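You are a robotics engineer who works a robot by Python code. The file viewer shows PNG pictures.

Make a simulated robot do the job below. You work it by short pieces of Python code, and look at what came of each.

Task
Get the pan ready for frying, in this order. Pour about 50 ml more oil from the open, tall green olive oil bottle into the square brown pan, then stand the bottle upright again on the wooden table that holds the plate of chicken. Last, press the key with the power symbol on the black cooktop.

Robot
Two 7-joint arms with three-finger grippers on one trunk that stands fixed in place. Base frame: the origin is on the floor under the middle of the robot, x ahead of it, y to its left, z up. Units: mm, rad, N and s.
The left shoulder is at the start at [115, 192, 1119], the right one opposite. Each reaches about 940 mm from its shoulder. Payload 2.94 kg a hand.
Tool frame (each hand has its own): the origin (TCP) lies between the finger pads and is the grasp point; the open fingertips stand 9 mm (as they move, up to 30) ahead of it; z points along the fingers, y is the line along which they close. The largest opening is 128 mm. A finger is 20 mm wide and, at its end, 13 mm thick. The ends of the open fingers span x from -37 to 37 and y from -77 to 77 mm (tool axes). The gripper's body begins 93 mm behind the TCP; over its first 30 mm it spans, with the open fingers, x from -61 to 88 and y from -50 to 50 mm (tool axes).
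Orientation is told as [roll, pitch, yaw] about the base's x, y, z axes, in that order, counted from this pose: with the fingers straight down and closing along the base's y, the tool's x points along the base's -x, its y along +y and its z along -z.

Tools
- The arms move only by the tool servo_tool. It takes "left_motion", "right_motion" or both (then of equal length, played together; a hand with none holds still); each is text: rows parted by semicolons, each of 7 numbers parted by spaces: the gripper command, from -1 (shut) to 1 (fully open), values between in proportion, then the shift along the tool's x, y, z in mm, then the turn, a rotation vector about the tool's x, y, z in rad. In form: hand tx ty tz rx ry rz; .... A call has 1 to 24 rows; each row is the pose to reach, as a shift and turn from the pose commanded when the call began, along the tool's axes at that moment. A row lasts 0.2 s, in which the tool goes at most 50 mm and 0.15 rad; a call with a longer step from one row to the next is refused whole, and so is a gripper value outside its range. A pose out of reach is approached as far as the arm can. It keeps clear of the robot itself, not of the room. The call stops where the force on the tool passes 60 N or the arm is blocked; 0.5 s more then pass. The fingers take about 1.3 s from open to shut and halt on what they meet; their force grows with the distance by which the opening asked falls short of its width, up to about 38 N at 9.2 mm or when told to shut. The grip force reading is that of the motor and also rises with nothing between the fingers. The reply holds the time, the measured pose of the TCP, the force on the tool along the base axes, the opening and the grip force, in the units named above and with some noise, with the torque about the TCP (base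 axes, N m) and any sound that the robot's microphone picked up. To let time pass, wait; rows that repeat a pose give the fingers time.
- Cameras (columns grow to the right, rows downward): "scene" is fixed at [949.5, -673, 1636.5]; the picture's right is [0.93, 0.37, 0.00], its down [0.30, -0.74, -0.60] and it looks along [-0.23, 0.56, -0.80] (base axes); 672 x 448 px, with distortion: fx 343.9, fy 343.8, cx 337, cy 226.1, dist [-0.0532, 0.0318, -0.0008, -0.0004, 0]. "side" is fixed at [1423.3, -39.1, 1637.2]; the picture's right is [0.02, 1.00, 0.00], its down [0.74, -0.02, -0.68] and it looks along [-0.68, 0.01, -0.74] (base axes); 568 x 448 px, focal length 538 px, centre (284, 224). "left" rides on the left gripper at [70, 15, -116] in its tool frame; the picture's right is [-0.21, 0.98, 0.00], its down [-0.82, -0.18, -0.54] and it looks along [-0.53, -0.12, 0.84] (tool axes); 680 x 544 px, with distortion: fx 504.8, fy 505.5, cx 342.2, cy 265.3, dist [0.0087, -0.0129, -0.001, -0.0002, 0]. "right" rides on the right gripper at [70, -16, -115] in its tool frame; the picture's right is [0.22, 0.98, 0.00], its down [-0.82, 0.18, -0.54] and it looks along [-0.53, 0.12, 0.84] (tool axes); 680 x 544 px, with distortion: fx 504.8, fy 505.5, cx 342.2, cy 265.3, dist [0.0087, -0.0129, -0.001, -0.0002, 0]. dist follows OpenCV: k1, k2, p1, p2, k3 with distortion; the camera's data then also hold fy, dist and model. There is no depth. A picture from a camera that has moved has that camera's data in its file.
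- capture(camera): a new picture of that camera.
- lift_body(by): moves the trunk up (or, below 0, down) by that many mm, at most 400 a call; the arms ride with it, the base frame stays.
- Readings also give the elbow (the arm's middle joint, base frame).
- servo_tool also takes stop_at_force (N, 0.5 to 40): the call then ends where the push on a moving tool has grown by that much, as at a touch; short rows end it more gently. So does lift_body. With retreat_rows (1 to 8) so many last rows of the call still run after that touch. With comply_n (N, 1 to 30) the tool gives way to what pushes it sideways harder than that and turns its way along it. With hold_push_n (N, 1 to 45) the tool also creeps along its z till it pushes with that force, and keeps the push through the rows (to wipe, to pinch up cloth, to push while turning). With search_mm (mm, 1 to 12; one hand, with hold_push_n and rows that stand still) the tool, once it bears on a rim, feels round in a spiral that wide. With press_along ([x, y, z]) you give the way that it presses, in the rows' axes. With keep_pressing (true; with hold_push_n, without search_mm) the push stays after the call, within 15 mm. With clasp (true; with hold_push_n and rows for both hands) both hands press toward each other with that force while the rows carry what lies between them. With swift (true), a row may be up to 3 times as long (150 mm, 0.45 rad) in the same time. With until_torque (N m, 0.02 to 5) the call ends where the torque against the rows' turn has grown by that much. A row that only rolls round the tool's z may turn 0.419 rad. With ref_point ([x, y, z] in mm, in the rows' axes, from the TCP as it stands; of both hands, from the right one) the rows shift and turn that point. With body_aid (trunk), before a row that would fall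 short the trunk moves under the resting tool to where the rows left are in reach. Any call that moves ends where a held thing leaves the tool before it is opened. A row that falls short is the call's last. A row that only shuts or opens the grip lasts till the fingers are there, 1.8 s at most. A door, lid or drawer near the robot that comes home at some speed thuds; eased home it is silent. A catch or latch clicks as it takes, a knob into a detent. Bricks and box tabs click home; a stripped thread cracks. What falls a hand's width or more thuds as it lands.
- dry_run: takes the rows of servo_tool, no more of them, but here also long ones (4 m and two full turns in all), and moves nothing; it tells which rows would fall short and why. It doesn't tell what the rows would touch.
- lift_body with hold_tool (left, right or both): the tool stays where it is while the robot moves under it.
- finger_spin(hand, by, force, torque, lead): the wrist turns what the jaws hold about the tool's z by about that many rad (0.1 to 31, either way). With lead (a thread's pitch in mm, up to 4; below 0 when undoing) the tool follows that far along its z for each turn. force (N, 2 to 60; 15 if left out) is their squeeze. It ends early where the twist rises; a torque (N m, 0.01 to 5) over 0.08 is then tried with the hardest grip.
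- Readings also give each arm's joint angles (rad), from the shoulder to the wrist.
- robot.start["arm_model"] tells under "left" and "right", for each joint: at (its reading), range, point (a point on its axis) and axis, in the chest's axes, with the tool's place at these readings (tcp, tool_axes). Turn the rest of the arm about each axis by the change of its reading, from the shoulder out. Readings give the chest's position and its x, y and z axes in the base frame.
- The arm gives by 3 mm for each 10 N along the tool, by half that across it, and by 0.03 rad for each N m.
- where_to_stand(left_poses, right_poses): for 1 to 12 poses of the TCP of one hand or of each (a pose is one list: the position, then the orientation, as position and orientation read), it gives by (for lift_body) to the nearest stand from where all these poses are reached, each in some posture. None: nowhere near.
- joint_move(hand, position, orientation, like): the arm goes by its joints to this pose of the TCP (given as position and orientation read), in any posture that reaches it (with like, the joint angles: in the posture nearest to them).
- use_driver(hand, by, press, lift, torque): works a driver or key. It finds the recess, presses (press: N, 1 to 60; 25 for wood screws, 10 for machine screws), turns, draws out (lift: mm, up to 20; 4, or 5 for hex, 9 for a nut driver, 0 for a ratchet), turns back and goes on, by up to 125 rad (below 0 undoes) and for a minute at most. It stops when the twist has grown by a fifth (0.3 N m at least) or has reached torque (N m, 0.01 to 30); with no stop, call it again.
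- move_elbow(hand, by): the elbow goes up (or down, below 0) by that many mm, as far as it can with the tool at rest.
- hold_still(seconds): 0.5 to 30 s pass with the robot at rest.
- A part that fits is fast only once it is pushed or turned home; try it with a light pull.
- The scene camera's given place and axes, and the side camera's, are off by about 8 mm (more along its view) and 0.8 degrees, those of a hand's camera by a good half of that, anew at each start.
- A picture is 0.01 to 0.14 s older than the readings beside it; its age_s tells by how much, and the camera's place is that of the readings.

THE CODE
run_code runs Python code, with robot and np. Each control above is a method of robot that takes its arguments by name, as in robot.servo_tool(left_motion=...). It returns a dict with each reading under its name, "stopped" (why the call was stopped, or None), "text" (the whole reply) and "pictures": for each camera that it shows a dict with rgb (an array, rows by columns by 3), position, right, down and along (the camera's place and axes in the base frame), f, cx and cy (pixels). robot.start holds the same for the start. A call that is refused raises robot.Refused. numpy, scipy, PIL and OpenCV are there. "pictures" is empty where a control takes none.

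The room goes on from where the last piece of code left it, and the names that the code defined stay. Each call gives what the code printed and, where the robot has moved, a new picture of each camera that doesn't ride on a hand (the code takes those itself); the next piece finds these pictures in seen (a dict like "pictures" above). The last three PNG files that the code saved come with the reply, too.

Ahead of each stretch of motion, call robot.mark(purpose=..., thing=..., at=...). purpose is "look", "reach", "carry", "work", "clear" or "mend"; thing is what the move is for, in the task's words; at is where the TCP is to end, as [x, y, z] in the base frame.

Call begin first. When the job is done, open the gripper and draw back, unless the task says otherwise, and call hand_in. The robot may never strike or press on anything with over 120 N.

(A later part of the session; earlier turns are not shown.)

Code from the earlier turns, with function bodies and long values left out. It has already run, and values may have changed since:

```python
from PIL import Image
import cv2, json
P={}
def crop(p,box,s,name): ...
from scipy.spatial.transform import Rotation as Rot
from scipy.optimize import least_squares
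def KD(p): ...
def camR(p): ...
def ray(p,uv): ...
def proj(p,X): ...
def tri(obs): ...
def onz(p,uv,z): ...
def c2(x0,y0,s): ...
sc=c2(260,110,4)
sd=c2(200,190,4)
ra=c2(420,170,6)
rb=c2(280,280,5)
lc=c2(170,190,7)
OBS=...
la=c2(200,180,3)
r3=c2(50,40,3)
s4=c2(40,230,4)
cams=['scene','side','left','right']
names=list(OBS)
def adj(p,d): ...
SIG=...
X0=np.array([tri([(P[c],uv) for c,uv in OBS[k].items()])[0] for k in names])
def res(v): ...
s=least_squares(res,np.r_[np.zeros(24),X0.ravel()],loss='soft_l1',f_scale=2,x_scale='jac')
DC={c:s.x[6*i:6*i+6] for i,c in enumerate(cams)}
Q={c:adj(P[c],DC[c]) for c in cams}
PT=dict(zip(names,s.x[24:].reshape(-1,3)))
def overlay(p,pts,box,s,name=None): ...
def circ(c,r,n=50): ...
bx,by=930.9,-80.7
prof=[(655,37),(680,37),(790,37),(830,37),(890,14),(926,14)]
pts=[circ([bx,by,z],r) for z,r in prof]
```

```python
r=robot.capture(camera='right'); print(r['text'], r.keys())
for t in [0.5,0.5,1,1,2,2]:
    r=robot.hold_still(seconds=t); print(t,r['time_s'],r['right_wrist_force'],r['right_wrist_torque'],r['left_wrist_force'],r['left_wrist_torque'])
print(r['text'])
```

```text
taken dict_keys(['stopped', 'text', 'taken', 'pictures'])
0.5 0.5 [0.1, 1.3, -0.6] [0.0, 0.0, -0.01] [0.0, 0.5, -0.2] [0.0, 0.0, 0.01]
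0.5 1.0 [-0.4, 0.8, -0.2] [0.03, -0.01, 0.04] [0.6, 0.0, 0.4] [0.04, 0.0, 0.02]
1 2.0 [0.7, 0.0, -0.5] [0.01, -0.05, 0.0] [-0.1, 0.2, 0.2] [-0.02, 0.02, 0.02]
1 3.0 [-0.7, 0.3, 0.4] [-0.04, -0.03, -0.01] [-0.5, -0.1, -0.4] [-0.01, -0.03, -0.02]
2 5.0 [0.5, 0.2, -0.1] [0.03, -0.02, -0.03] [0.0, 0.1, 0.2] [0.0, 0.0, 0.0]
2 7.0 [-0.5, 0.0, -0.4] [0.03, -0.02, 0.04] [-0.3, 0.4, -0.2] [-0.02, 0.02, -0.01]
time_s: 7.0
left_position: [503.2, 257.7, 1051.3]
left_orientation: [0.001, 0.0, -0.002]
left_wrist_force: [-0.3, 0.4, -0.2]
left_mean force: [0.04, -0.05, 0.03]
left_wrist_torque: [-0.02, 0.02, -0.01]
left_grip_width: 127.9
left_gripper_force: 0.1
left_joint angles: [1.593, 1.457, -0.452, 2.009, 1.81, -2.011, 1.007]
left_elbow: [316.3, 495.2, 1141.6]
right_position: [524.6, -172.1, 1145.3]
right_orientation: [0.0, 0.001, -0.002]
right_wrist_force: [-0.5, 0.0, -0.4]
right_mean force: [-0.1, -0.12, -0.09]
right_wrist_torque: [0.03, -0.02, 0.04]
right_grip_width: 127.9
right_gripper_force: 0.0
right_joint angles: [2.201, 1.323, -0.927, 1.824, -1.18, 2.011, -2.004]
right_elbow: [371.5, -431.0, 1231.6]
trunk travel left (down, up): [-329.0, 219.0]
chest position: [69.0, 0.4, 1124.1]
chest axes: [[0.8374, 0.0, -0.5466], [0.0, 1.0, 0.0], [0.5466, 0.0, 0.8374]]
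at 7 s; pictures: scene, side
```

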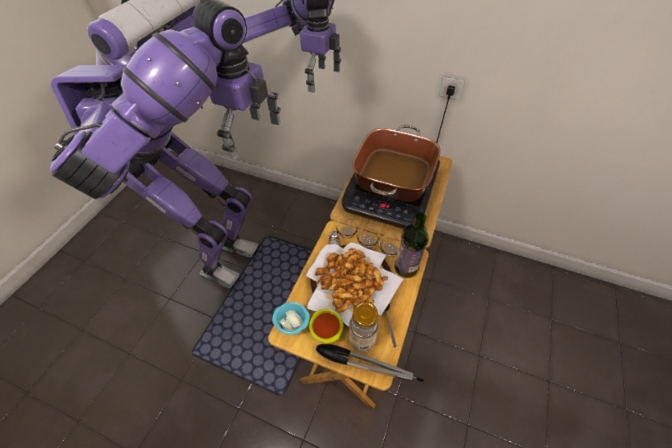

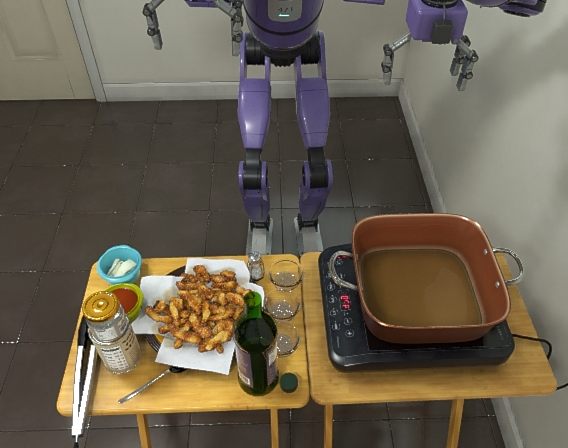

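```python
crop(P['scene'],(190,0,360,170),6,'a.png')
crop(P['side'],(360,0,520,110),7,'b.png')
for a,b in [((562,460),(553,250)),((690,640),(660,355)),((625,612),(612,345)),((920,562),(835,243)),((905,605),(810,300)),((770,545),(728,270)),((830,682),(770,378)),((735,775),(718,478)),((850,440),(770,178))]:
    print(*tri([(Q['right'],r3(*a)),(Q['side'],s4(*b))]))
print('bowls',*tri([(Q['right'],r3(1127,495)),(Q['side'],s4(985,172))]),*tri([(Q['right'],r3(993,793)),(Q['side'],s4(968,425))]))
AM=robot.start['arm_model']
R0=np.diag([-1.,1,-1])
def rpy2R(o): return Rot.from_euler('xyz',o).as_matrix()@R0
def R2rpy(R): return Rot.from_matrix(R@R0.T).as_euler('xyz')
def fk(h,q,ch):
    m=AM[h]; R=np.eye(3); t=np.zeros(3); pts=[]
    for i in range(7):
        a=np.array(m['axis'][i]);a/=np.linalg.norm(a);p=np.array(m['point'][i])
        pts.append(R@p+t)
        Ri=Rot.from_rotvec(a*(q[i]-m['at'][i])).as_matrix()
        t=t+R@(p-Ri@p); R=R@Ri
    C=np.array(ch[1]).T; c=np.array(ch[0])
    return C@(R@m['tcp']+t)+c, C@R@np.array(m['tool_axes']).T, np.array(pts)@C.T+c
st=robot.start; CH=(st['chest position'],st['chest axes'])
print(fk('right',st['right_joint angles'],CH))
def ik(h,p,R,q0,ch):
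    lo,hi=np.array(AM[h]['range']).T; q0=np.clip(q0,lo+1e-4,hi-1e-4)
    def f(q):
        pp,RR,_=fk(h,q,ch); return np.r_[pp-p,300*Rot.from_matrix(RR@R.T).as_rotvec(),3*(q-q0)]
    s=least_squares(f,q0,bounds=(lo,hi)); return s.x,np.linalg.norm(s.fun[:6])
```

```text
[ 739.31 -255.54  677.38] [1.3 1.3]
[ 811.53 -190.98  683.68] [1.92 1.92]
[ 803.81 -218.91  682.05] [0.3 0.3]
[ 748.26 -101.09  690.85] [2.16 2.16]
[ 776.51 -107.78  681.41] [8.78 8.78]
[ 758.06 -161.63  681.43] [0.85 0.85]
[ 823.61 -129.61  679.77] [6.3 6.3]
[ 882.41 -158.26  681.39] [0.94 0.94]
[ 701.06 -139.64  686.9 ] [0.51 0.51]
bowls [700.9  -21.27 687.58] [0.27 0.27] [861.33 -35.83 689.62] [1.31 1.31]
(array([ 524.45, -172.34, 1145.08]), array([[-1.,  0., -0.],
       [ 0.,  1., -0.],
       [ 0., -0., -1.]]), array([[  85.62, -125.2 , 1113.17],
       [ 118.06, -188.11, 1131.03],
       [ 189.15, -267.22, 1155.78],
       [ 372.41, -431.35, 1229.2 ],
       [ 437.45, -359.88, 1285.76],
       [ 524.52, -172.32, 1383.14],
       [ 524.49, -172.37, 1328.09]]))
at 7 s; pictures: a.png, b.png
```

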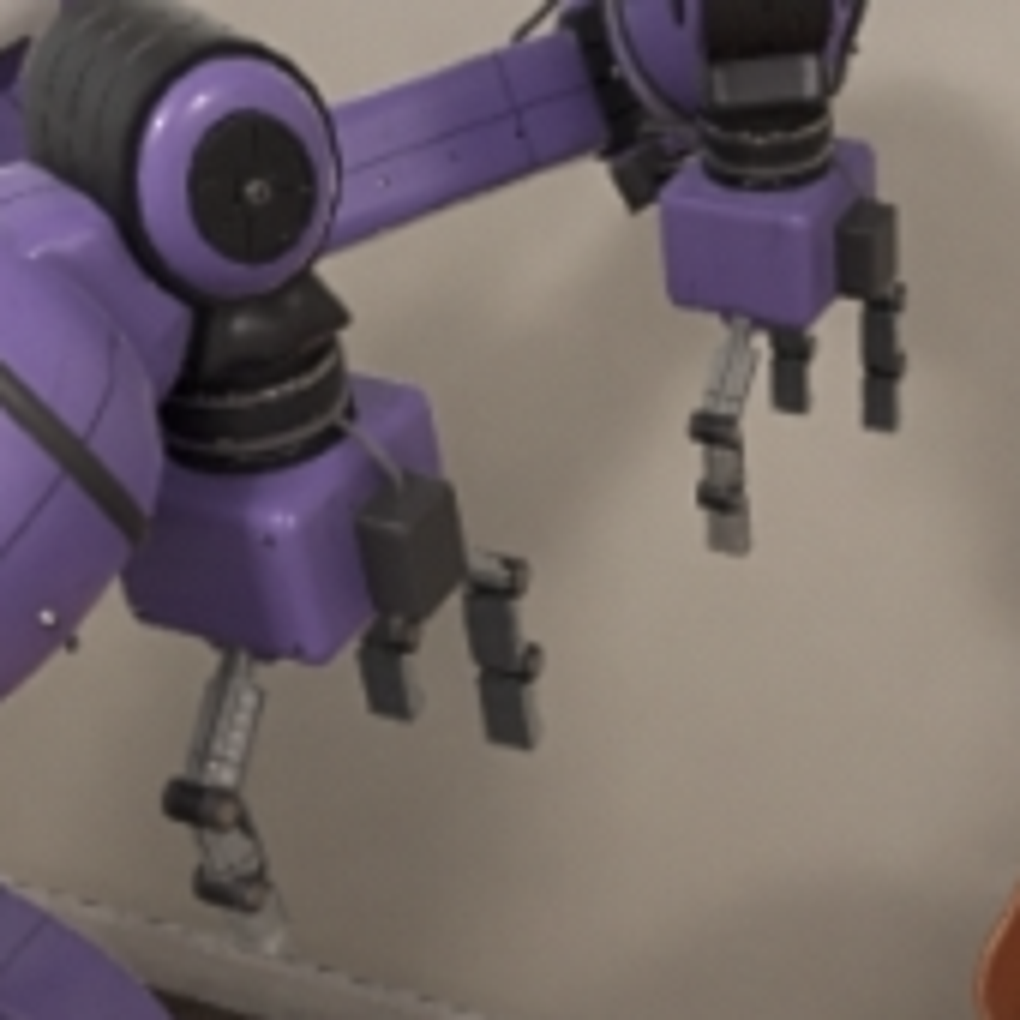

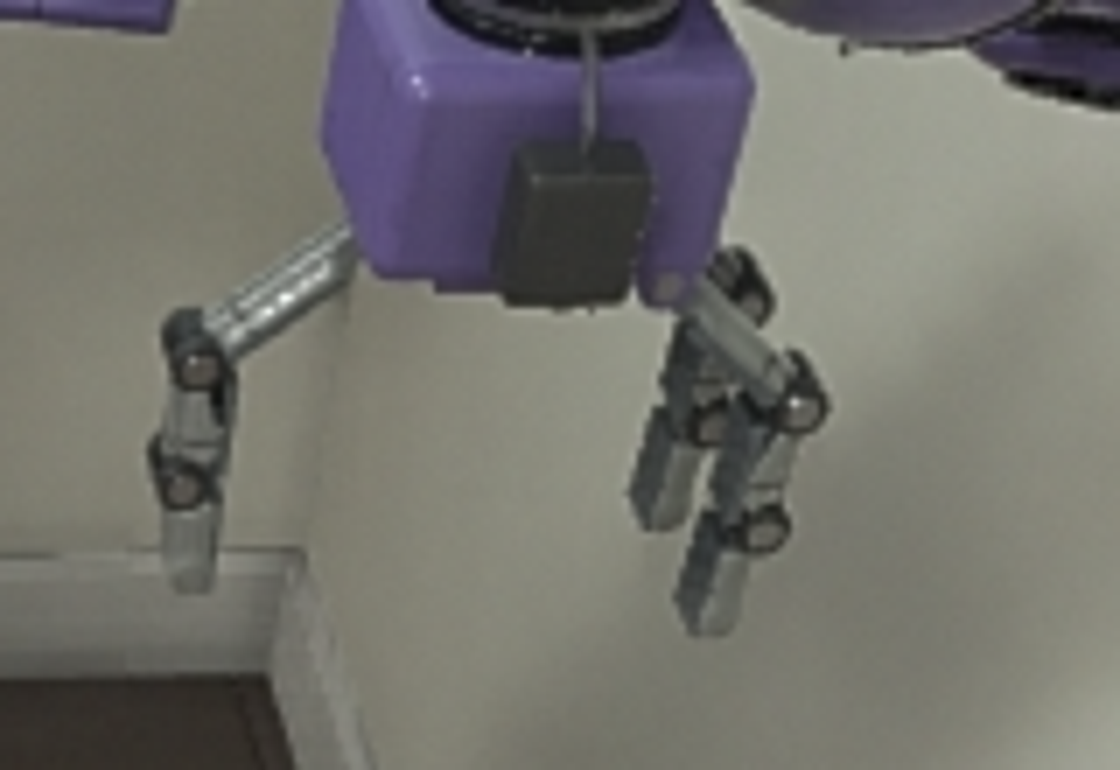

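```python
from scipy.spatial.transform import Slerp
d2r=np.radians
def Rz(a): return Rot.from_euler('z',a,degrees=True).as_matrix()
def Ry(a): return Rot.from_euler('y',a,degrees=True).as_matrix()
def Rx(a): return Rot.from_euler('x',a,degrees=True).as_matrix()
B=np.array([931.5,-81.3,655.])
def grasp(al,yaw,zg=778,dep=2):
    R=Rz(yaw)@Ry(-(90-al))@R0
    return np.array([B[0],B[1],zg])+dep*R[:,2],R
def pour_pose(tilt,psi,lip):
    # bottle frame: upright = Rz(gyaw); tilts toward its own +y
    Rb=Rz(psi)@Rx(-tilt)
    base=np.array(lip)-Rb@np.array([0,14,271.])
    return base+Rb@Rz(-GY)@(pg-B), Rb@Rz(-GY)@Rg
def rows(poses,p0,Rr):
    out=[]
    for g,p,R in poses:
        t=Rr.T@(np.array(p)-p0); rv=Rot.from_matrix(Rr.T@R).as_rotvec()
        out.append('%.3f %.2f %.2f %.2f %.5f %.5f %.5f'%(g,*t,*rv))
    return '; '.join(out)
CMD={h:(np.array(r[h+'_position']),rpy2R(r[h+'_orientation'])) for h in ['left','right']}
for al,GY in [(18,10),(18,20),(25,15)]:
    pg,Rg=grasp(al,GY)
    q=np.array(st['right_joint angles'])
    seq=[(pg-110*Rg[:,2],Rg),(pg,Rg),(pg+[0,0,100],Rg),pour_pose(45,25,[830,130,980]),pour_pose(75,35,[800,215,895]),pour_pose(90,35,[800,215,880])]
    print(al,GY)
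    for p,R in seq:
        q,e=ik('right',p,R,q,CH); pts=fk('right',q,CH)[2]; print(p,q,round(e,1),'elbow',pts[3],'wrist',pts[5])
    print(robot.dry_run(right_motion=rows([(1,p,R) for p,R in seq],*CMD['right']))['text'])
    print(robot.where_to_stand(right_poses=[[*map(float,p),*map(float,R2rpy(R))] for p,R in seq])['text'])
```

```text
18 10
[830.35 -99.14 811.37] [ 1.04  0.38 -0.09  1.49 -2.86  0.64 -3.  ] 30.4 elbow [ 303.07 -267.88  812.19] wrist [ 617.11 -170.25  888.21]
[933.37 -80.97 777.38] [ 1.35  0.34 -0.17  0.86 -2.86  0.32 -3.  ] 18.1 elbow [ 390.87 -216.41  880.27] wrist [ 717.97 -138.2   851.66]
[933.37 -80.97 877.38] [ 1.45  0.59 -0.53  1.11 -2.86  0.57 -2.54] 17.3 elbow [ 416.65 -283.5   934.25] wrist [ 718.45 -134.56  960.11]
[880.32  26.59 884.81] [ 2.42  0.38 -2.57  1.27 -2.86  0.8  -1.32] 32.2 elbow [ 470.69 -122.36 1201.62] wrist [653.93  10.27 951.09]
[885.98  95.53 870.06] [ 2.32  0.21 -2.57  1.05 -2.86  0.85 -1.81] 51.0 elbow [ 463.89  -71.53 1147.94] wrist [654.61  74.97 911.09]
[886.8   94.35 894.  ] [ 2.34  0.2  -2.57  1.07 -2.86  0.93 -2.04] 55.7 elbow [ 462.33  -68.08 1154.87] wrist [651.32  80.48 917.93]
right hand would fall short: row 1, 2, 3, 4, 5, 6 (row 1: joint 5 at its end (1 is at the shoulder); short by 72.0 mm and 0.192 rad; another posture of the arm reaches the last pose; with body_aid the robot looks for a place from which the rows are in reach)
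by: -200.0
18 20
[ 834.98 -116.43  811.37] [ 1.13  0.74 -0.51  1.47 -2.86  0.46 -2.54] 0.2 elbow [ 332.2  -366.41  880.37] wrist [ 622.34 -193.99  885.16]
[933.29 -80.65 777.38] [ 1.44  0.58 -0.72  0.85 -2.74  0.18 -2.6 ] 0.1 elbow [ 412.61 -275.61  924.11] wrist [ 720.45 -158.06  850.99]
[933.29 -80.65 877.38] [ 1.5   0.71 -0.72  1.1  -2.65  0.39 -2.58] 0.0 elbow [ 420.55 -312.57  959.09] wrist [ 720.56 -158.11  950.94]
[880.32  26.59 884.81] [ 2.42  0.38 -2.57  1.27 -2.86  0.8  -1.32] 32.2 elbow [ 470.69 -122.37 1201.62] wrist [653.93  10.26 951.1 ]
[885.98  95.53 870.06] [ 2.32  0.21 -2.57  1.05 -2.86  0.85 -1.81] 51.0 elbow [ 463.89  -71.53 1147.94] wrist [654.61  74.97 911.09]
[886.8   94.35 894.  ] [ 2.34  0.2  -2.57  1.07 -2.86  0.93 -2.04] 55.7 elbow [ 462.33  -68.08 1154.87] wrist [651.32  80.48 917.93]
right hand would fall short: row 4, 5, 6 (row 4: joint 5 at its end (1 is at the shoulder); short by 85.0 mm and 0.593 rad; another posture of the arm reaches the last pose; with body_aid the robot looks for a place from which the rows are in reach)
by: -200.0
25 15
[ 836.95 -106.63  823.64] [ 1.23  0.77 -0.6   1.51 -2.86  0.7  -2.41] 0.7 elbow [ 358.16 -363.58  905.76] wrist [ 628.92 -162.94  924.79]
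[933.25 -80.83 777.15] [ 1.47  0.57 -0.71  0.89 -2.77  0.39 -2.54] 0.1 elbow [ 418.94 -269.04  931.4 ] wrist [ 724.78 -136.67  877.8 ]
[933.25 -80.83 877.15] [ 1.54  0.68 -0.7   1.11 -2.66  0.6  -2.56] 0.0 elbow [ 429.37 -299.46  967.03] wrist [ 724.87 -136.69  977.76]
[880.31  26.41 884.65] [ 2.4   0.45 -2.49  1.29 -2.86  0.78 -1.42] 1.2 elbow [ 474.33 -145.76 1201.03] wrist [654.87   0.84 956.41]
[886.03  95.3  870.  ] [ 2.31  0.21 -2.57  1.06 -2.86  0.89 -1.81] 17.7 elbow [ 465.25  -75.21 1144.46] wrist [652.56  69.04 903.55]
[886.86  94.11 894.  ] [ 2.31  0.2  -2.57  1.05 -2.86  0.99 -2.04] 24.8 elbow [ 463.27  -69.27 1144.46] wrist [649.87  77.73 904.66]
right hand would fall short: row 4, 5, 6 (row 4: joint 5 at its end (1 is at the shoulder); short by 76.0 mm and 0.524 rad; another posture of the arm reaches the last pose; with body_aid the robot looks for a place from which the rows are in reach)
by: -200.0
at 7 s; pictures: scene, side
```

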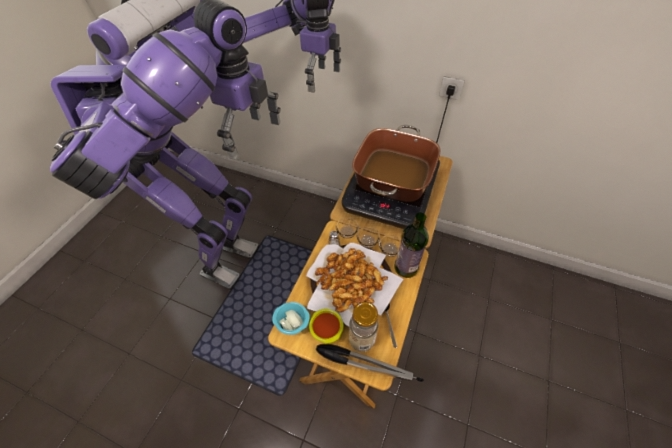

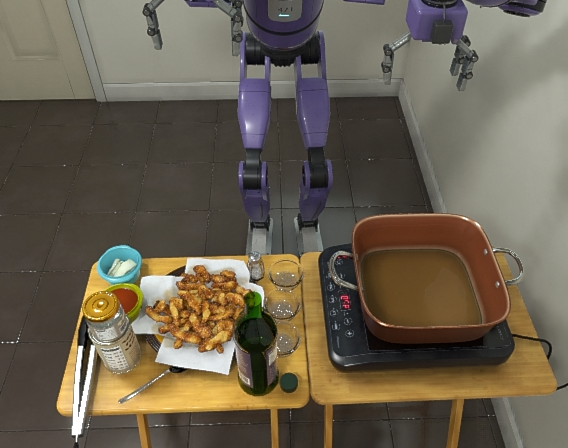

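```python
for al,GY,psi in [(18,10,35),(20,5,35),(20,10,45)]:
    pg,Rg=grasp(al,GY)
    q=np.array([1.2,0.75,-0.6,1.45,0.4,-0.5,0.5])
    seq=[(pg-110*Rg[:,2],Rg),(pg,Rg),(pg+[0,0,100],Rg),pour_pose(45,25,[830,130,980]),pour_pose(75,psi,[790,215,895]),pour_pose(90,psi,[790,215,880])]
    print(al,GY)
    for p,R in seq:
        q,e=ik('right',p,R,q,CH); pts=fk('right',q,CH)[2]; print(p,q,round(e,1),'elbow',pts[3],'wrist',pts[5],robot.where_to_stand(right_poses=[[*map(float,p),*map(float,R2rpy(R))]])['text'])
pg,Rg=grasp(18,10)
q1,e=ik('right',pg-130*Rg[:,2]+[0,0,20],Rg,np.array([1.2,0.75,-0.6,1.45,0.4,-0.5,0.5]),CH)
q0=np.array(st['right_joint angles'])
for t in np.linspace(0,1,11):
    p,R,pts=fk('right',q0+(q1-q0)*t,CH); print(round(t,1),p,R[:,2],pts[3])
```

```text
18 10
[830.35 -99.14 811.37] [ 1.08  0.55 -0.38  1.52 -0.04 -0.67  0.71] 0.0 elbow [ 321.13 -311.56  839.5 ] wrist [ 607.4  -138.58  884.91] by: 0.0
[933.37 -80.97 777.38] [ 1.36  0.42 -0.41  0.9  -0.06 -0.36  0.7 ] 0.1 elbow [ 395.22 -235.44  888.22] wrist [ 710.35 -120.38  850.94] by: -200.0
[933.37 -80.97 877.38] [ 1.41  0.53 -0.44  1.13  0.12 -0.6   0.62] 0.0 elbow [ 408.45 -266.72  914.39] wrist [ 710.41 -120.36  950.87] by: -200.0
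[880.32  26.59 884.81] [ 1.45  0.53 -0.75  1.31 -0.19 -0.72  0.31] 0.0 elbow [ 412.86 -258.32  917.92] wrist [653.18 -22.05 936.84] by: -100.0
[875.98  95.53 870.06] [ 1.51  0.45 -0.92  1.15 -0.55 -0.59  0.21] 0.0 elbow [ 421.6  -222.69  922.56] wrist [649.77  23.8  889.19] by: -200.0
[876.8   94.35 894.  ] [ 1.54  0.48 -0.98  1.17 -0.66 -0.64  0.12] 0.0 elbow [ 428.01 -227.2   933.76] wrist [649.16  24.69 894.07] by: -200.0
20 5
[830.4  -90.15 814.94] [ 1.12  0.52 -0.41  1.52 -0.13 -0.81  0.8 ] 0.1 elbow [ 331.43 -295.99  841.45] wrist [ 607.56 -109.78  896.34] by: 0.0
[933.37 -81.14 777.32] [ 1.38  0.39 -0.42  0.9  -0.18 -0.47  0.84] 0.1 elbow [ 398.38 -225.38  890.49] wrist [ 710.46 -100.74  858.74] by: -200.0
[933.37 -81.14 877.32] [ 1.43  0.49 -0.43  1.13  0.02 -0.7   0.71] 0.0 elbow [ 412.45 -253.18  915.74] wrist [ 710.52 -100.71  958.67] by: -200.0
[880.32  26.54 884.76] [ 1.47  0.54 -0.78  1.31 -0.16 -0.77  0.33] 0.0 elbow [ 418.44 -257.85  926.35] wrist [653.27 -15.92 942.34] by: -100.0
[875.99  95.47 870.04] [ 1.53  0.46 -0.97  1.15 -0.52 -0.65  0.24] 0.0 elbow [ 426.5  -220.52  930.1 ] wrist [647.65  31.5  891.2 ] by: -200.0
[876.82  94.28 894.  ] [ 1.57  0.48 -1.04  1.16 -0.64 -0.7   0.14] 0.0 elbow [ 432.55 -223.88  941.  ] wrist [646.89  32.61 894.07] by: -200.0
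20 10
[831.56 -98.92 814.94] [ 1.11  0.58 -0.41  1.52  0.01 -0.72  0.71] 0.0 elbow [ 329.85 -318.31  849.56] wrist [ 611.27 -137.9   896.33] by: 0.0
[933.35 -80.97 777.32] [ 1.38  0.44 -0.45  0.9   0.01 -0.4   0.69] 0.1 elbow [ 399.85 -240.57  895.1 ] wrist [ 712.99 -119.91  858.72] by: -200.0
[933.35 -80.97 877.32] [ 1.43  0.54 -0.47  1.13  0.17 -0.63  0.62] 0.0 elbow [ 412.99 -270.2   922.5 ] wrist [ 713.05 -119.9   958.67] by: -200.0
[880.32  26.54 884.76] [ 1.47  0.53 -0.78  1.31 -0.16 -0.77  0.32] 0.0 elbow [ 417.74 -257.07  924.99] wrist [653.28 -15.93 942.36] by: -100.0
[895.44 112.21 870.04] [ 1.55  0.43 -0.9   1.01 -0.56 -0.35  0.22] 0.1 elbow [ 429.91 -211.06  934.61] wrist [681.64   9.58 891.24] by: -200.0
[896.46 111.19 894.  ] [ 1.55  0.44 -0.9   1.02 -0.79 -0.37  0.19] 0.0 elbow [ 430.46 -212.12  935.67] wrist [680.73  10.53 894.1 ] by: -200.0
0.0 [ 524.45 -172.34 1145.08] [-0. -0. -1.] [ 372.41 -431.35 1229.2 ]
0.1 [ 527.46  -83.27 1121.19] [-0.09  0.32 -0.94] [ 392.35 -419.53 1199.42]
0.2 [ 526.31   -3.12 1121.42] [-0.18  0.61 -0.77] [ 407.81 -408.28 1165.06]
0.3 [ 533.6    59.18 1141.76] [-0.23  0.83 -0.51] [ 418.03 -397.6  1126.96]
0.4 [ 559.23   97.18 1171.15] [-0.18  0.97 -0.19] [ 422.4  -387.44 1086.11]
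0.5 [ 606.79  107.84 1193.79] [-0.02  0.99  0.11] [ 420.52 -377.7  1043.56]
0.6 [ 671.68   92.08 1193.23] [0.23 0.92 0.31] [ 412.15 -368.23 1000.4 ]
0.7 [ 741.51   54.65 1157.  ] [0.52 0.77 0.37] [ 397.25 -358.87  957.77]
0.8 [ 799.03    3.39 1080.56] [0.78 0.56 0.27] [ 376.01 -349.4   916.77]
0.9 [826.7  -52.14 969.25] [0.94 0.35 0.02] [ 348.77 -339.59  878.46]
1.0 [ 811.63 -102.45  837.56] [ 0.94  0.17 -0.31] [ 316.08 -329.23  843.8 ]
at 7 s; pictures: scene, side
```

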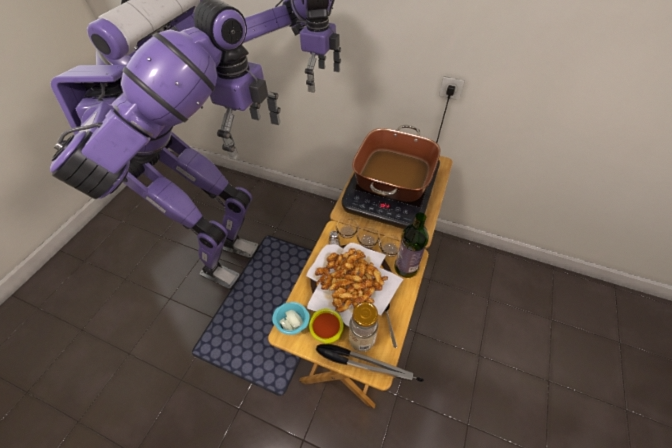

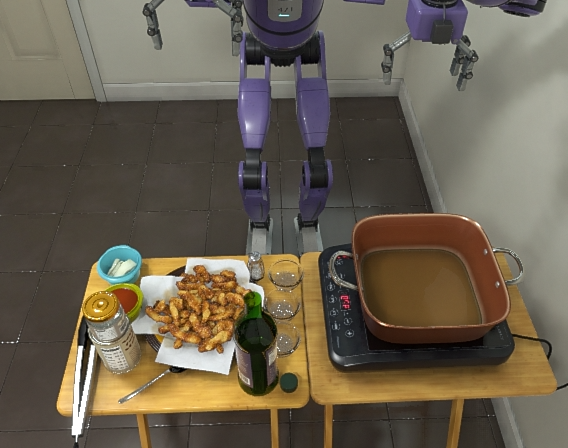

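```python
al,GY=20,8
pg,Rg=grasp(al,GY)
ppre=pg-120*Rg[:,2]
q1,e=ik('right',ppre,Rg,np.array([1.3,0.9,-0.7,1.5,0.3,-0.7,0.5]),CH); print(q1,e)
N=14
def f(v):
    qs=np.vstack([q0,v.reshape(-1,7),q1]); F=[fk('right',q,CH) for q in qs]
    ps=np.array([a[0] for a in F])
    dr=np.array([Rot.from_matrix(F[i+1][1]@F[i][1].T).as_rotvec() for i in range(N)])
    return np.r_[np.diff(qs,axis=0).ravel(),np.diff(ps,axis=0).ravel()/60,1.5*dr.ravel()]
v0=np.array([q0+(q1-q0)*t for t in np.linspace(0,1,N+1)[1:-1]]).ravel()
s=least_squares(f,v0,max_nfev=25)
qs=np.vstack([q0,s.x.reshape(-1,7),q1]); F=[fk('right',q,CH) for q in qs]
for i,(q,a) in enumerate(zip(qs,F)): print(q,a[0],a[1][:,2],a[2][3], i and round(Rot.from_matrix(a[1]@F[i-1][1].T).magnitude(),3))
path=[(1,a[0],a[1]) for a in F[1:]]
seq=[(pg,Rg),(pg+[0,0,100],Rg),pour_pose(45,25,[830,130,980]),pour_pose(75,33,[790,215,895]),pour_pose(90,33,[790,215,880])]
print(robot.dry_run(right_motion=rows(path+[(1,p,R) for p,R in seq],*CMD['right']))['text'])
```

```text
[ 1.12  0.63 -0.49  1.57 -0.05 -0.78  0.85] 0.043258272669377665
[ 2.2   1.32 -0.93  1.82 -1.18  2.01 -2.  ] [ 524.45 -172.34 1145.08] [-0. -0. -1.] [ 372.41 -431.35 1229.2 ] 0
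[ 2.08  1.3  -0.89  1.66 -1.07  1.96 -1.79] [ 543.32 -165.26 1120.95] [-0.18  0.19 -0.97] [ 381.15 -431.84 1200.67] 0.404
[ 1.95  1.28 -0.85  1.52 -0.95  1.88 -1.59] [ 562.69 -158.13 1097.2 ] [-0.3   0.4  -0.87] [ 384.55 -435.38 1169.09] 0.405
[ 1.81  1.26 -0.79  1.42 -0.82  1.78 -1.39] [ 582.75 -151.09 1073.82] [-0.35  0.6  -0.71] [ 382.69 -440.91 1135.  ] 0.404
[ 1.66  1.24 -0.74  1.35 -0.7   1.65 -1.19] [ 603.63 -144.28 1050.73] [-0.33  0.78 -0.53] [ 375.72 -447.21 1099.1 ] 0.4
[ 1.51  1.21 -0.68  1.32 -0.58  1.5  -0.98] [ 625.29 -137.81 1027.81] [-0.24  0.91 -0.34] [ 364.06 -453.   1062.36] 0.396
[ 1.36  1.18 -0.61  1.32 -0.48  1.33 -0.79] [ 647.6  -131.75 1004.93] [-0.11  0.98 -0.16] [ 348.51 -457.04 1025.85] 0.391
[ 1.23  1.13 -0.56  1.36 -0.39  1.13 -0.59] [ 670.34 -126.16  981.99] [ 0.07  1.   -0.01] [ 330.42 -458.23  990.62] 0.386
[ 1.12  1.07 -0.5   1.41 -0.31  0.91 -0.39] [ 693.28 -121.02  958.92] [0.26 0.96 0.09] [ 311.71 -455.59  957.54] 0.381
[ 1.03  1.01 -0.47  1.48 -0.26  0.66 -0.19] [ 716.15 -116.31  935.7 ] [0.45 0.88 0.14] [ 294.92 -448.3   927.35] 0.378
[ 0.97  0.94 -0.44  1.55 -0.22  0.4   0.01] [ 738.72 -111.98  912.33] [0.63 0.76 0.14] [ 283.02 -435.82  900.85] 0.376
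[ 0.95  0.86 -0.44  1.61 -0.19  0.11  0.21] [ 760.77 -107.97  888.84] [0.78 0.62 0.08] [ 279.14 -417.86  879.02] 0.375
[ 0.97  0.79 -0.45  1.64 -0.16 -0.19  0.42] [ 782.11 -104.17  865.26] [ 0.89  0.46 -0.02] [ 285.8  -394.33  863.23] 0.376
[ 1.03  0.71 -0.47  1.63 -0.12 -0.49  0.64] [ 802.51 -100.47  841.71] [ 0.94  0.29 -0.17] [ 304.07 -365.09  855.39] 0.379
[ 1.12  0.63 -0.49  1.57 -0.05 -0.78  0.85] [821.71 -96.74 818.37] [ 0.93  0.13 -0.34] [ 332.97 -329.96  858.06] 0.385
right hand would fall short: row 9, 10, 11, 12, 13, 14, 15, 16, 17, 18, 19 (row 9: joint 6 at its end (1 is at the shoulder); short by 28.0 mm and 4.835 rad; another posture of the arm reaches the last pose; with body_aid the robot looks for a place from which the rows are in reach)
at 7 s; pictures: scene, side
```

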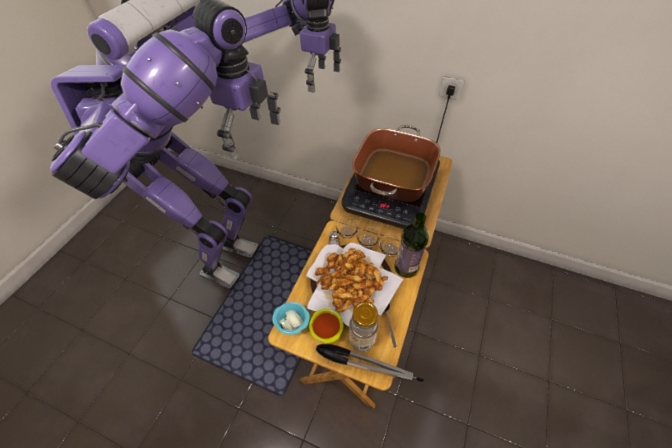

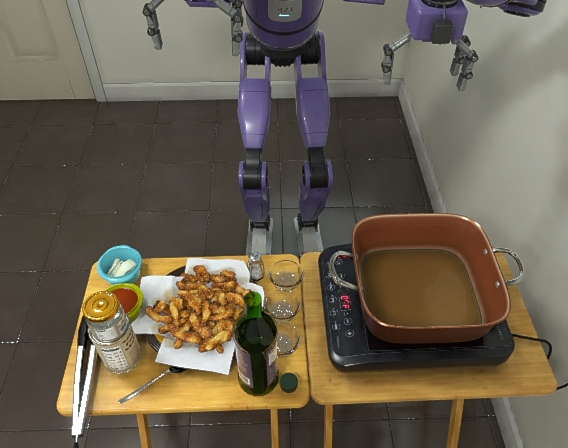

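```python
def grasp(al,yaw,zg=775,dep=3):
    R=Rz(yaw)@Ry(-(90-al))@R0@Rz(180)
    return np.array([B[0],B[1],zg])+dep*R[:,2],R
def optpath(q0,q1,N=14,wr=3):
    def f(v):
        qs=np.vstack([q0,v.reshape(-1,7),q1]); F=[fk('right',q,CH) for q in qs]
        ps=np.array([a[0] for a in F])
        dr=np.array([Rot.from_matrix(F[i+1][1]@F[i][1].T).as_rotvec() for i in range(N)])
        return np.r_[np.diff(qs,axis=0).ravel(),np.diff(ps,axis=0).ravel()/60,wr*dr.ravel()]
    v0=np.array([q0+(q1-q0)*t for t in np.linspace(0,1,N+1)[1:-1]]).ravel()
    s=least_squares(f,v0,max_nfev=12)
    qs=np.vstack([q0,s.x.reshape(-1,7),q1]); return qs,[fk('right',q,CH) for q in qs]
al,GY=15,10
pg,Rg=grasp(al,GY)
ppre=pg-120*Rg[:,2]
q1,e=ik('right',ppre,Rg,np.array([1.5,1.0,-1.0,1.5,0.8,-0.7,-2.2]),CH); print(q1,e)
qs,F=optpath(q0,q1)
for i,(q,a) in enumerate(zip(qs,F)): print(q,a[0],a[1][:,2],a[2][3], i and round(Rot.from_matrix(a[1]@F[i-1][1].T).magnitude(),3))
path=[(1,a[0],a[1]) for a in F[1:]]
seq=[(pg,Rg),(pg+[0,0,100],Rg),pour_pose(45,22,[830,130,980]),pour_pose(75,30,[790,215,895]),pour_pose(90,30,[790,215,880])]
q=q1
for p,R in seq:
    q,e=ik('right',p,R,q,CH); pts=fk('right',q,CH)[2]; print(p,q,round(e,1),'elbow',pts[3],'wrist',pts[5])
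print(robot.dry_run(right_motion=rows(path+[(1,p,R) for p,R in seq],*CMD['right']))['text'])
print(robot.dry_run(right_motion=rows(path[-1:]+[(1,p,R) for p,R in seq],*CMD['right']))['text'])
```

```text
[ 1.17  0.76 -0.71  1.54 -0.24 -0.67 -1.91] 0.09791583420592032
[ 2.2   1.32 -0.93  1.82 -1.18  2.01 -2.  ] [ 524.45 -172.34 1145.08] [-0. -0. -1.] [ 372.41 -431.35 1229.2 ] 0
[ 2.13  1.38 -0.95  1.79 -1.15  1.84 -1.95] [ 546.09 -167.72 1119.76] [-0.01  0.16 -0.99] [ 360.5  -447.69 1216.53] 0.216
[ 2.06  1.42 -0.98  1.77 -1.11  1.66 -1.9 ] [ 567.86 -163.08 1094.58] [-0.01  0.31 -0.95] [ 348.15 -462.37 1203.93] 0.215
[ 1.98  1.47 -1.    1.75 -1.06  1.47 -1.86] [ 589.73 -158.45 1069.51] [ 0.03  0.44 -0.9 ] [ 336.2  -474.98 1191.52] 0.215
[ 1.89  1.5  -1.03  1.74 -1.    1.27 -1.82] [ 611.65 -153.83 1044.53] [ 0.08  0.57 -0.82] [ 325.62 -485.19 1179.1 ] 0.214
[ 1.8   1.52 -1.05  1.74 -0.94  1.07 -1.79] [ 633.57 -149.22 1019.63] [ 0.15  0.66 -0.73] [ 317.4  -492.83 1166.11] 0.213
[ 1.71  1.52 -1.07  1.74 -0.87  0.86 -1.77] [ 655.41 -144.59  994.77] [ 0.24  0.74 -0.63] [ 312.3  -497.8  1151.61] 0.213
[ 1.62  1.5  -1.08  1.74 -0.78  0.66 -1.75] [ 677.1  -139.9   969.98] [ 0.34  0.78 -0.53] [ 310.71 -499.99 1134.42] 0.214
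[ 1.54  1.47 -1.09  1.74 -0.69  0.45 -1.75] [ 698.57 -135.07  945.29] [ 0.45  0.78 -0.43] [ 312.46 -499.13 1113.28] 0.214
[ 1.46  1.41 -1.08  1.74 -0.6   0.24 -1.76] [ 719.79 -129.99  920.78] [ 0.56  0.75 -0.34] [ 316.9  -494.64 1087.09] 0.215
[ 1.38  1.33 -1.05  1.73 -0.49  0.04 -1.78] [ 740.7  -124.57  896.59] [ 0.68  0.69 -0.27] [ 322.93 -485.5  1055.07] 0.216
[ 1.31  1.23 -1.    1.72 -0.4  -0.15 -1.8 ] [ 761.28 -118.84  872.86] [ 0.78  0.59 -0.23] [ 329.23 -470.12 1017.07] 0.218
[ 1.25  1.1  -0.93  1.68 -0.32 -0.34 -1.84] [ 781.46 -112.9   849.67] [ 0.86  0.46 -0.21] [ 334.62 -446.28  974.15] 0.22
[ 1.2   0.94 -0.83  1.63 -0.26 -0.51 -1.87] [ 801.15 -106.88  827.13] [ 0.92  0.32 -0.22] [ 338.52 -411.52  929.28] 0.222
[ 1.17  0.76 -0.71  1.54 -0.24 -0.67 -1.91] [ 820.22 -100.93  805.32] [ 0.95  0.17 -0.26] [ 341.47 -364.11  887.79] 0.225
[934.35 -80.8  774.22] [ 1.42  0.51 -0.69  0.87 -0.36 -0.33 -1.86] 0.1 elbow [ 406.95 -255.4   908.45] wrist [ 707.83 -120.71  835.92]
[934.35 -80.8  874.22] [ 1.51  0.68 -0.81  1.13 -0.01 -0.53 -2.02] 0.0 elbow [ 423.4  -301.16  956.36] wrist [ 707.9  -120.7   935.79]
[876.6   22.4  882.58] [ 1.6   0.66 -1.1   1.33 -0.24 -0.78 -2.41] 0.0 elbow [ 437.17 -283.5   972.86] wrist [647.08 -23.35 926.11]
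[867.62  86.35 869.24] [ 1.67  0.56 -1.3   1.21 -0.49 -0.78 -2.6 ] 0.0 elbow [ 448.35 -240.28  976.96] wrist [638.72  22.9  885.17]
[868.4   85.01 894.  ] [ 1.72  0.58 -1.37  1.23 -0.53 -0.83 -2.76] 0.0 elbow [ 455.22 -241.68  994.49] wrist [638.46  23.37 893.96]
every row is in reach
right hand would fall short: row 3, 4, 5, 6 (row 3: joint 5 at its end (1 is at the shoulder); short by 58.0 mm and 0.0 rad; another posture of the arm reaches the last pose; with body_aid the robot looks for a place from which the rows are in reach)
at 7 s; pictures: scene, side
```

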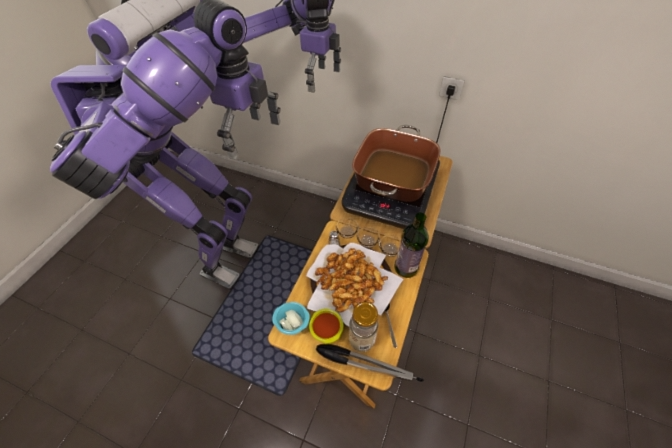

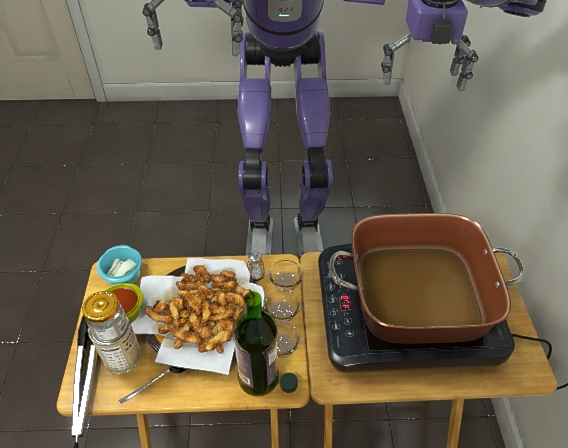

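```python
def rows(poses,p0,Rr):
    out=[];prev=np.zeros(3)
    for g,p,R in poses:
        t=Rr.T@(np.array(p)-p0); rv=Rot.from_matrix(Rr.T@R).as_rotvec(); a=np.linalg.norm(rv)
        if a>1e-6:
            alt=rv*(a-2*np.pi)/a
            if np.linalg.norm(alt-prev)<np.linalg.norm(rv-prev): rv=alt
        prev=rv
        out.append('%.3f %.3f %.3f %.3f %.6f %.6f %.6f'%(g,*t,*rv))
    return '; '.join(out)
from scipy.interpolate import CubicSpline
from scipy.spatial.transform import RotationSpline
def spline(keys,n,ts=None,ease=0.0):
    ts=np.linspace(0,1,len(keys)) if ts is None else np.array(ts,float)
    cs=CubicSpline(ts,[k[0] for k in keys],bc_type='natural'); sl=Slerp(ts,Rot.from_matrix([k[1] for k in keys]))
    u=np.linspace(0,1,n+1)[1:]; u=np.clip((1-ease)*u+ease*(3*u*u-2*u**3),0,1)
    return [(cs(t),sl(t).as_matrix()) for t in u]
def show(r,h='right'):
    print('t',r['time_s'],'stop',r['stopped'],{k[len(h)+1:]:v for k,v in r.items() if k.startswith(h+'_')},'chest',r.get('chest position'),{k:v for k,v in r.items() if 'sound' in k or 'heard' in k})
def go(h,poses,quiet=False,**kw):
    global last
    r=robot.servo_tool(**{h+'_motion':rows(poses,*CMD[h])},**kw); last=r
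    if r['stopped']: CMD[h]=(np.array(r[h+'_position']),rpy2R(r[h+'_orientation']))
    else: CMD[h]=(np.array(poses[-1][1]),poses[-1][2])
    if not quiet: show(r,h)
    return r
def cap(c):
    return adj(robot.capture(camera=c)['pictures'][c],DC[c])
keys=[CMD['right']]+[(a[0],a[1]) for a in F[1:-1]]+[(ppre,Rg)]
path=[(1,p,R) for p,R in spline(keys,24,ease=0.25)]
pr=[(1,*CMD['right'])]+path
print(max(Rot.from_matrix(pr[i+1][2]@pr[i][2].T).magnitude() for i in range(24)))
txt=rows(path,*CMD['right']); A=np.array([[float(x) for x in t.split()] for t in txt.split(';')]); print(np.linalg.norm(np.diff(A[:,4:],axis=0),axis=1))
d=robot.dry_run(right_motion=txt)['text']; print(d)
if 'every' in d:
    robot.mark(purpose='reach',thing='olive oil bottle',at=[float(x) for x in pg])
    try:
        r=go('right',path)
        H1=cap('right'); overlay(H1,pts=[circ([B[0],B[1],z],rr) for z,rr in prof],box=(0,0,680,544),s=1.6,name='a.png')
    except robot.Refused as e: print(e)
```

```text
0.14045332986881454
[0.11 0.11 0.12 0.12 0.13 0.13 0.13 0.14 0.14 0.14 0.14 0.14 0.14 0.14 0.14 0.14 0.13 0.13 0.13 0.12 0.12 0.12 0.11]
every row is in reach
t 12.3 stop None {'position': [819.3, -99.1, 806.7], 'orientation': [-0.008, 1.312, -2.973], 'wrist_force': [0.3, 0.1, 0.2], 'wrist_torque': [0.0, 0.05, 0.02], 'grip_width': 127.9, 'gripper_force': 0.1, 'joint angles': [1.445, 0.939, -1.199, 1.552, -0.314, -0.759, -1.419], 'elbow': [385.3, -386.9, 974.3]} chest [68.9, 0.3, 1124.6] {}
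at 12 s; pictures: scene, side, a.png
```

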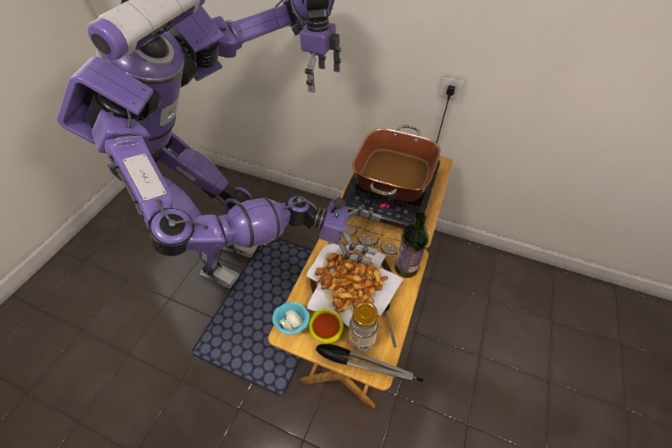

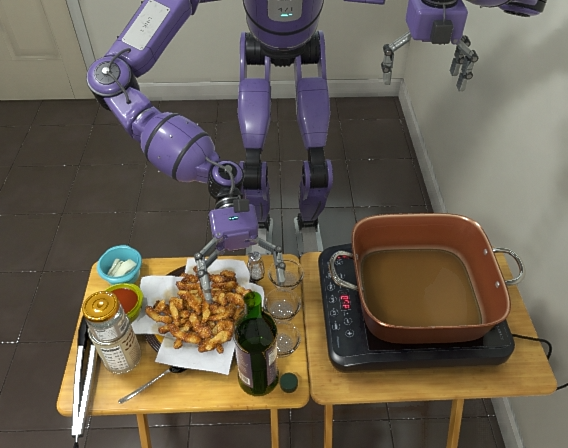

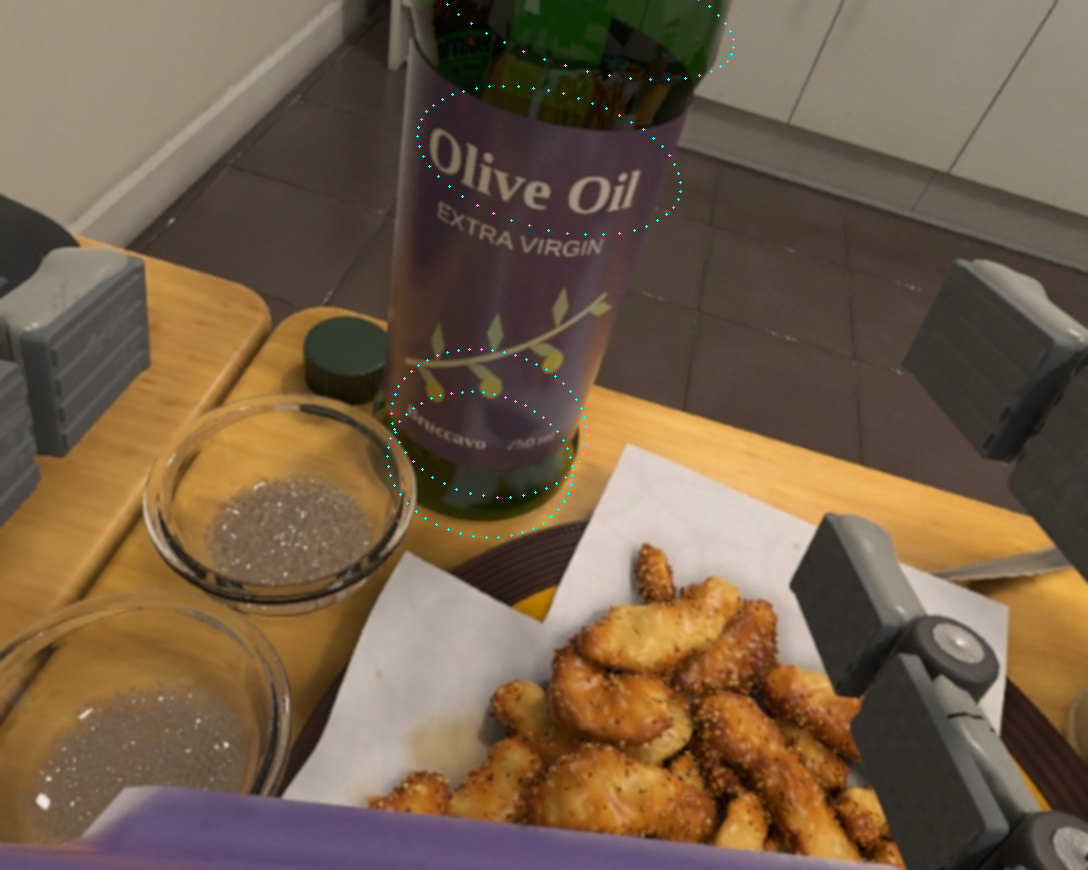

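```python
P['h1']=robot.capture(camera='right')['pictures']['right']
h=c2(0,0,1.6)
OBS.pop('napk6',None)
OBS['cap']['h1']=h(346,344); OBS['napk']['h1']=h(629,444); OBS['napk5']['h1']=h(408,551); OBS['napk2']['h1']=h(1009,607)
for i,(a,b) in enumerate([((434,392),(364,264)),((491,386),(305,275)),((552,361),(243,313)),((438,338),(372,313)),((495,331),(314,327)),((561,305),(251,367))]):
    OBS['lab%d'%i]=dict(h1=h(*a),right=rb(*b))
MOUNT={'scene':'scene','side':'side','left':'left','right':'right','h1':'right'}
def bundle():
    global DC,Q,PT
    names=list(OBS)
    X0=np.array([tri([(P[c],uv) for c,uv in OBS[k].items()])[0] for k in names])
    def res(v):
        out=[];Q={c:adj(P[c],v[6*cams.index(m):][:6]) for c,m in MOUNT.items()}
        X=v[24:].reshape(-1,3)
        for c in MOUNT:
            idx=[i for i,k in enumerate(names) if c in OBS[k]]
            out+=list(((proj(Q[c],X[idx])-np.array([OBS[names[i]][c] for i in idx]))/(0.5 if c in cams else 0.9)).ravel())
        for i,c in enumerate(cams): out+=list(v[6*i:6*i+6]/SIG[c])
        return np.array(out)
    s=least_squares(res,np.r_[np.zeros(24),X0.ravel()],loss='soft_l1',f_scale=2,x_scale='jac')
    DC={c:s.x[6*i:6*i+6] for i,c in enumerate(cams)}
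    Q={c:adj(P[c],DC[m]) for c,m in MOUNT.items()}
    for c in cams: print(c,DC[c][:3],np.degrees(DC[c][3:]))
    PT=dict(zip(names,s.x[24:].reshape(-1,3)))
    for k in names: print(k,PT[k],[round(float(np.linalg.norm(proj(Q[c],PT[k])[0]-uv)),1) for c,uv in OBS[k].items()])
bundle()
bx,by=PT['top'][:2]
L=np.array([PT['lab%d'%i] for i in range(6)]); print(np.hypot(L[:,0]-bx,L[:,1]-by))
for uv in [(406,100),(398,200),(389,320),(686,120),(654,210),(612,330),(732,10),(409,20),(578,445)]:
    o,d=ray(Q['h1'],h(*uv)); n=np.array([-d[1],d[0]])/np.hypot(d[0],d[1]); t=(np.array([bx,by])-o[:2])@d[:2]/(d[:2]@d[:2]); print(uv,round((o[:2]-[bx,by])@n,1),'z',round((o+t*d)[2]))
pts=[circ([bx,by,z],r) for z,r in prof]
overlay(Q['h1'],pts,(200,0,500,360),3,'a.png')
im=(np.clip((P['h1']['rgb'][0:120,230:480]/255.)**0.55*1.3,0,1)*255).astype(np.uint8); crop(im,(0,0,250,120),5,'b.png')
```

```text
scene [-3.08 -0.78 -3.13] [-0.46 -0.77 -0.04]
side [-0.49  0.99  3.05] [-0.06  0.01  0.06]
left [0.   0.87 0.27] [-0.34  0.41 -0.29]
right [1.64 1.09 0.79] [-0.04  0.48  0.39]
power [694.09  97.14 716.26] [0.2, 0.2, 0.6]
led [679.67  97.38 713.95] [0.1, 0.1]
k1 [725.11  73.88 710.36] [0.1, 0.0]
plus [871.95 100.35 716.64] [0.1, 0.1, 0.1]
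minus [843.83  99.81 716.57] [0.1, 0.1, 0.3]
off [797.33 100.46 714.53] [0.1, 0.3, 0.5]
top [930.98 -78.04 927.68] [0.0, 0.1, 0.2]
cap [947.75 -19.78 676.02] [0.3, 0.5, 1.5, 1.1]
rivet1 [739.72 381.61 798.89] [0.0, 0.1, 0.3]
rivet2 [820.4  382.06 798.9 ] [0.1, 0.2, 0.3]
jar [ 879.3  -349.82  843.96] [0.1, 0.3, 0.6]
napk [ 936.14 -135.57  682.73] [0.1, 0.0, 0.1, 0.3, 0.4]
rivet3 [745.59 121.49 798.63] [0.0, 0.0]
rivet4 [825.33 122.06 798.9 ] [0.1, 0.1]
napk2 [ 908.9  -276.59  689.43] [0.2, 0.3, 0.4, 0.1]
napk3 [ 700.7  -336.21  684.32] [0.1, 0.1, 0.1]
napk4 [ 651.38 -239.72  686.02] [0.2, 0.2, 0.7]
napk5 [858.92 -74.68 688.31] [0.2, 0.0, 0.2]
salt [681.95 -87.4  730.49] [0.0, 0.4, 0.6]
k3 [788.28  74.79 711.75] [0.1, 0.2, 0.1]
k4 [820.16  75.23 712.3 ] [0.0, 0.1, 0.1]
k5 [851.49  75.77 712.38] [0.2, 0.2, 0.2]
k2 [756.48  74.08 711.26] [0.0, 0.1, 0.2]
lab0 [908.73 -64.69 706.91] [0.3, 0.2]
lab1 [899.77 -83.86 726.55] [0.1, 0.1]
lab2 [908.65 -99.45 735.89] [0.2, 0.1]
lab3 [895.3  -66.4  743.22] [0.1, 0.1]
lab4 [896.92 -81.97 750.79] [0.2, 0.1]
lab5 [906.71 -97.44 759.01] [0.2, 0.2]
[25.95 31.75 30.93 37.53 34.28 31.07]
(406, 100) 36.1 z 797
(398, 200) 36.0 z 767
(389, 320) 35.7 z 721
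(686, 120) -36.6 z 810
(654, 210) -36.6 z 783
(612, 330) -36.8 z 738
(732, 10) -38.1 z 838
(409, 20) 36.9 z 817
(578, 445) -39.2 z 682
at 12 s; pictures: a.png, b.png
```

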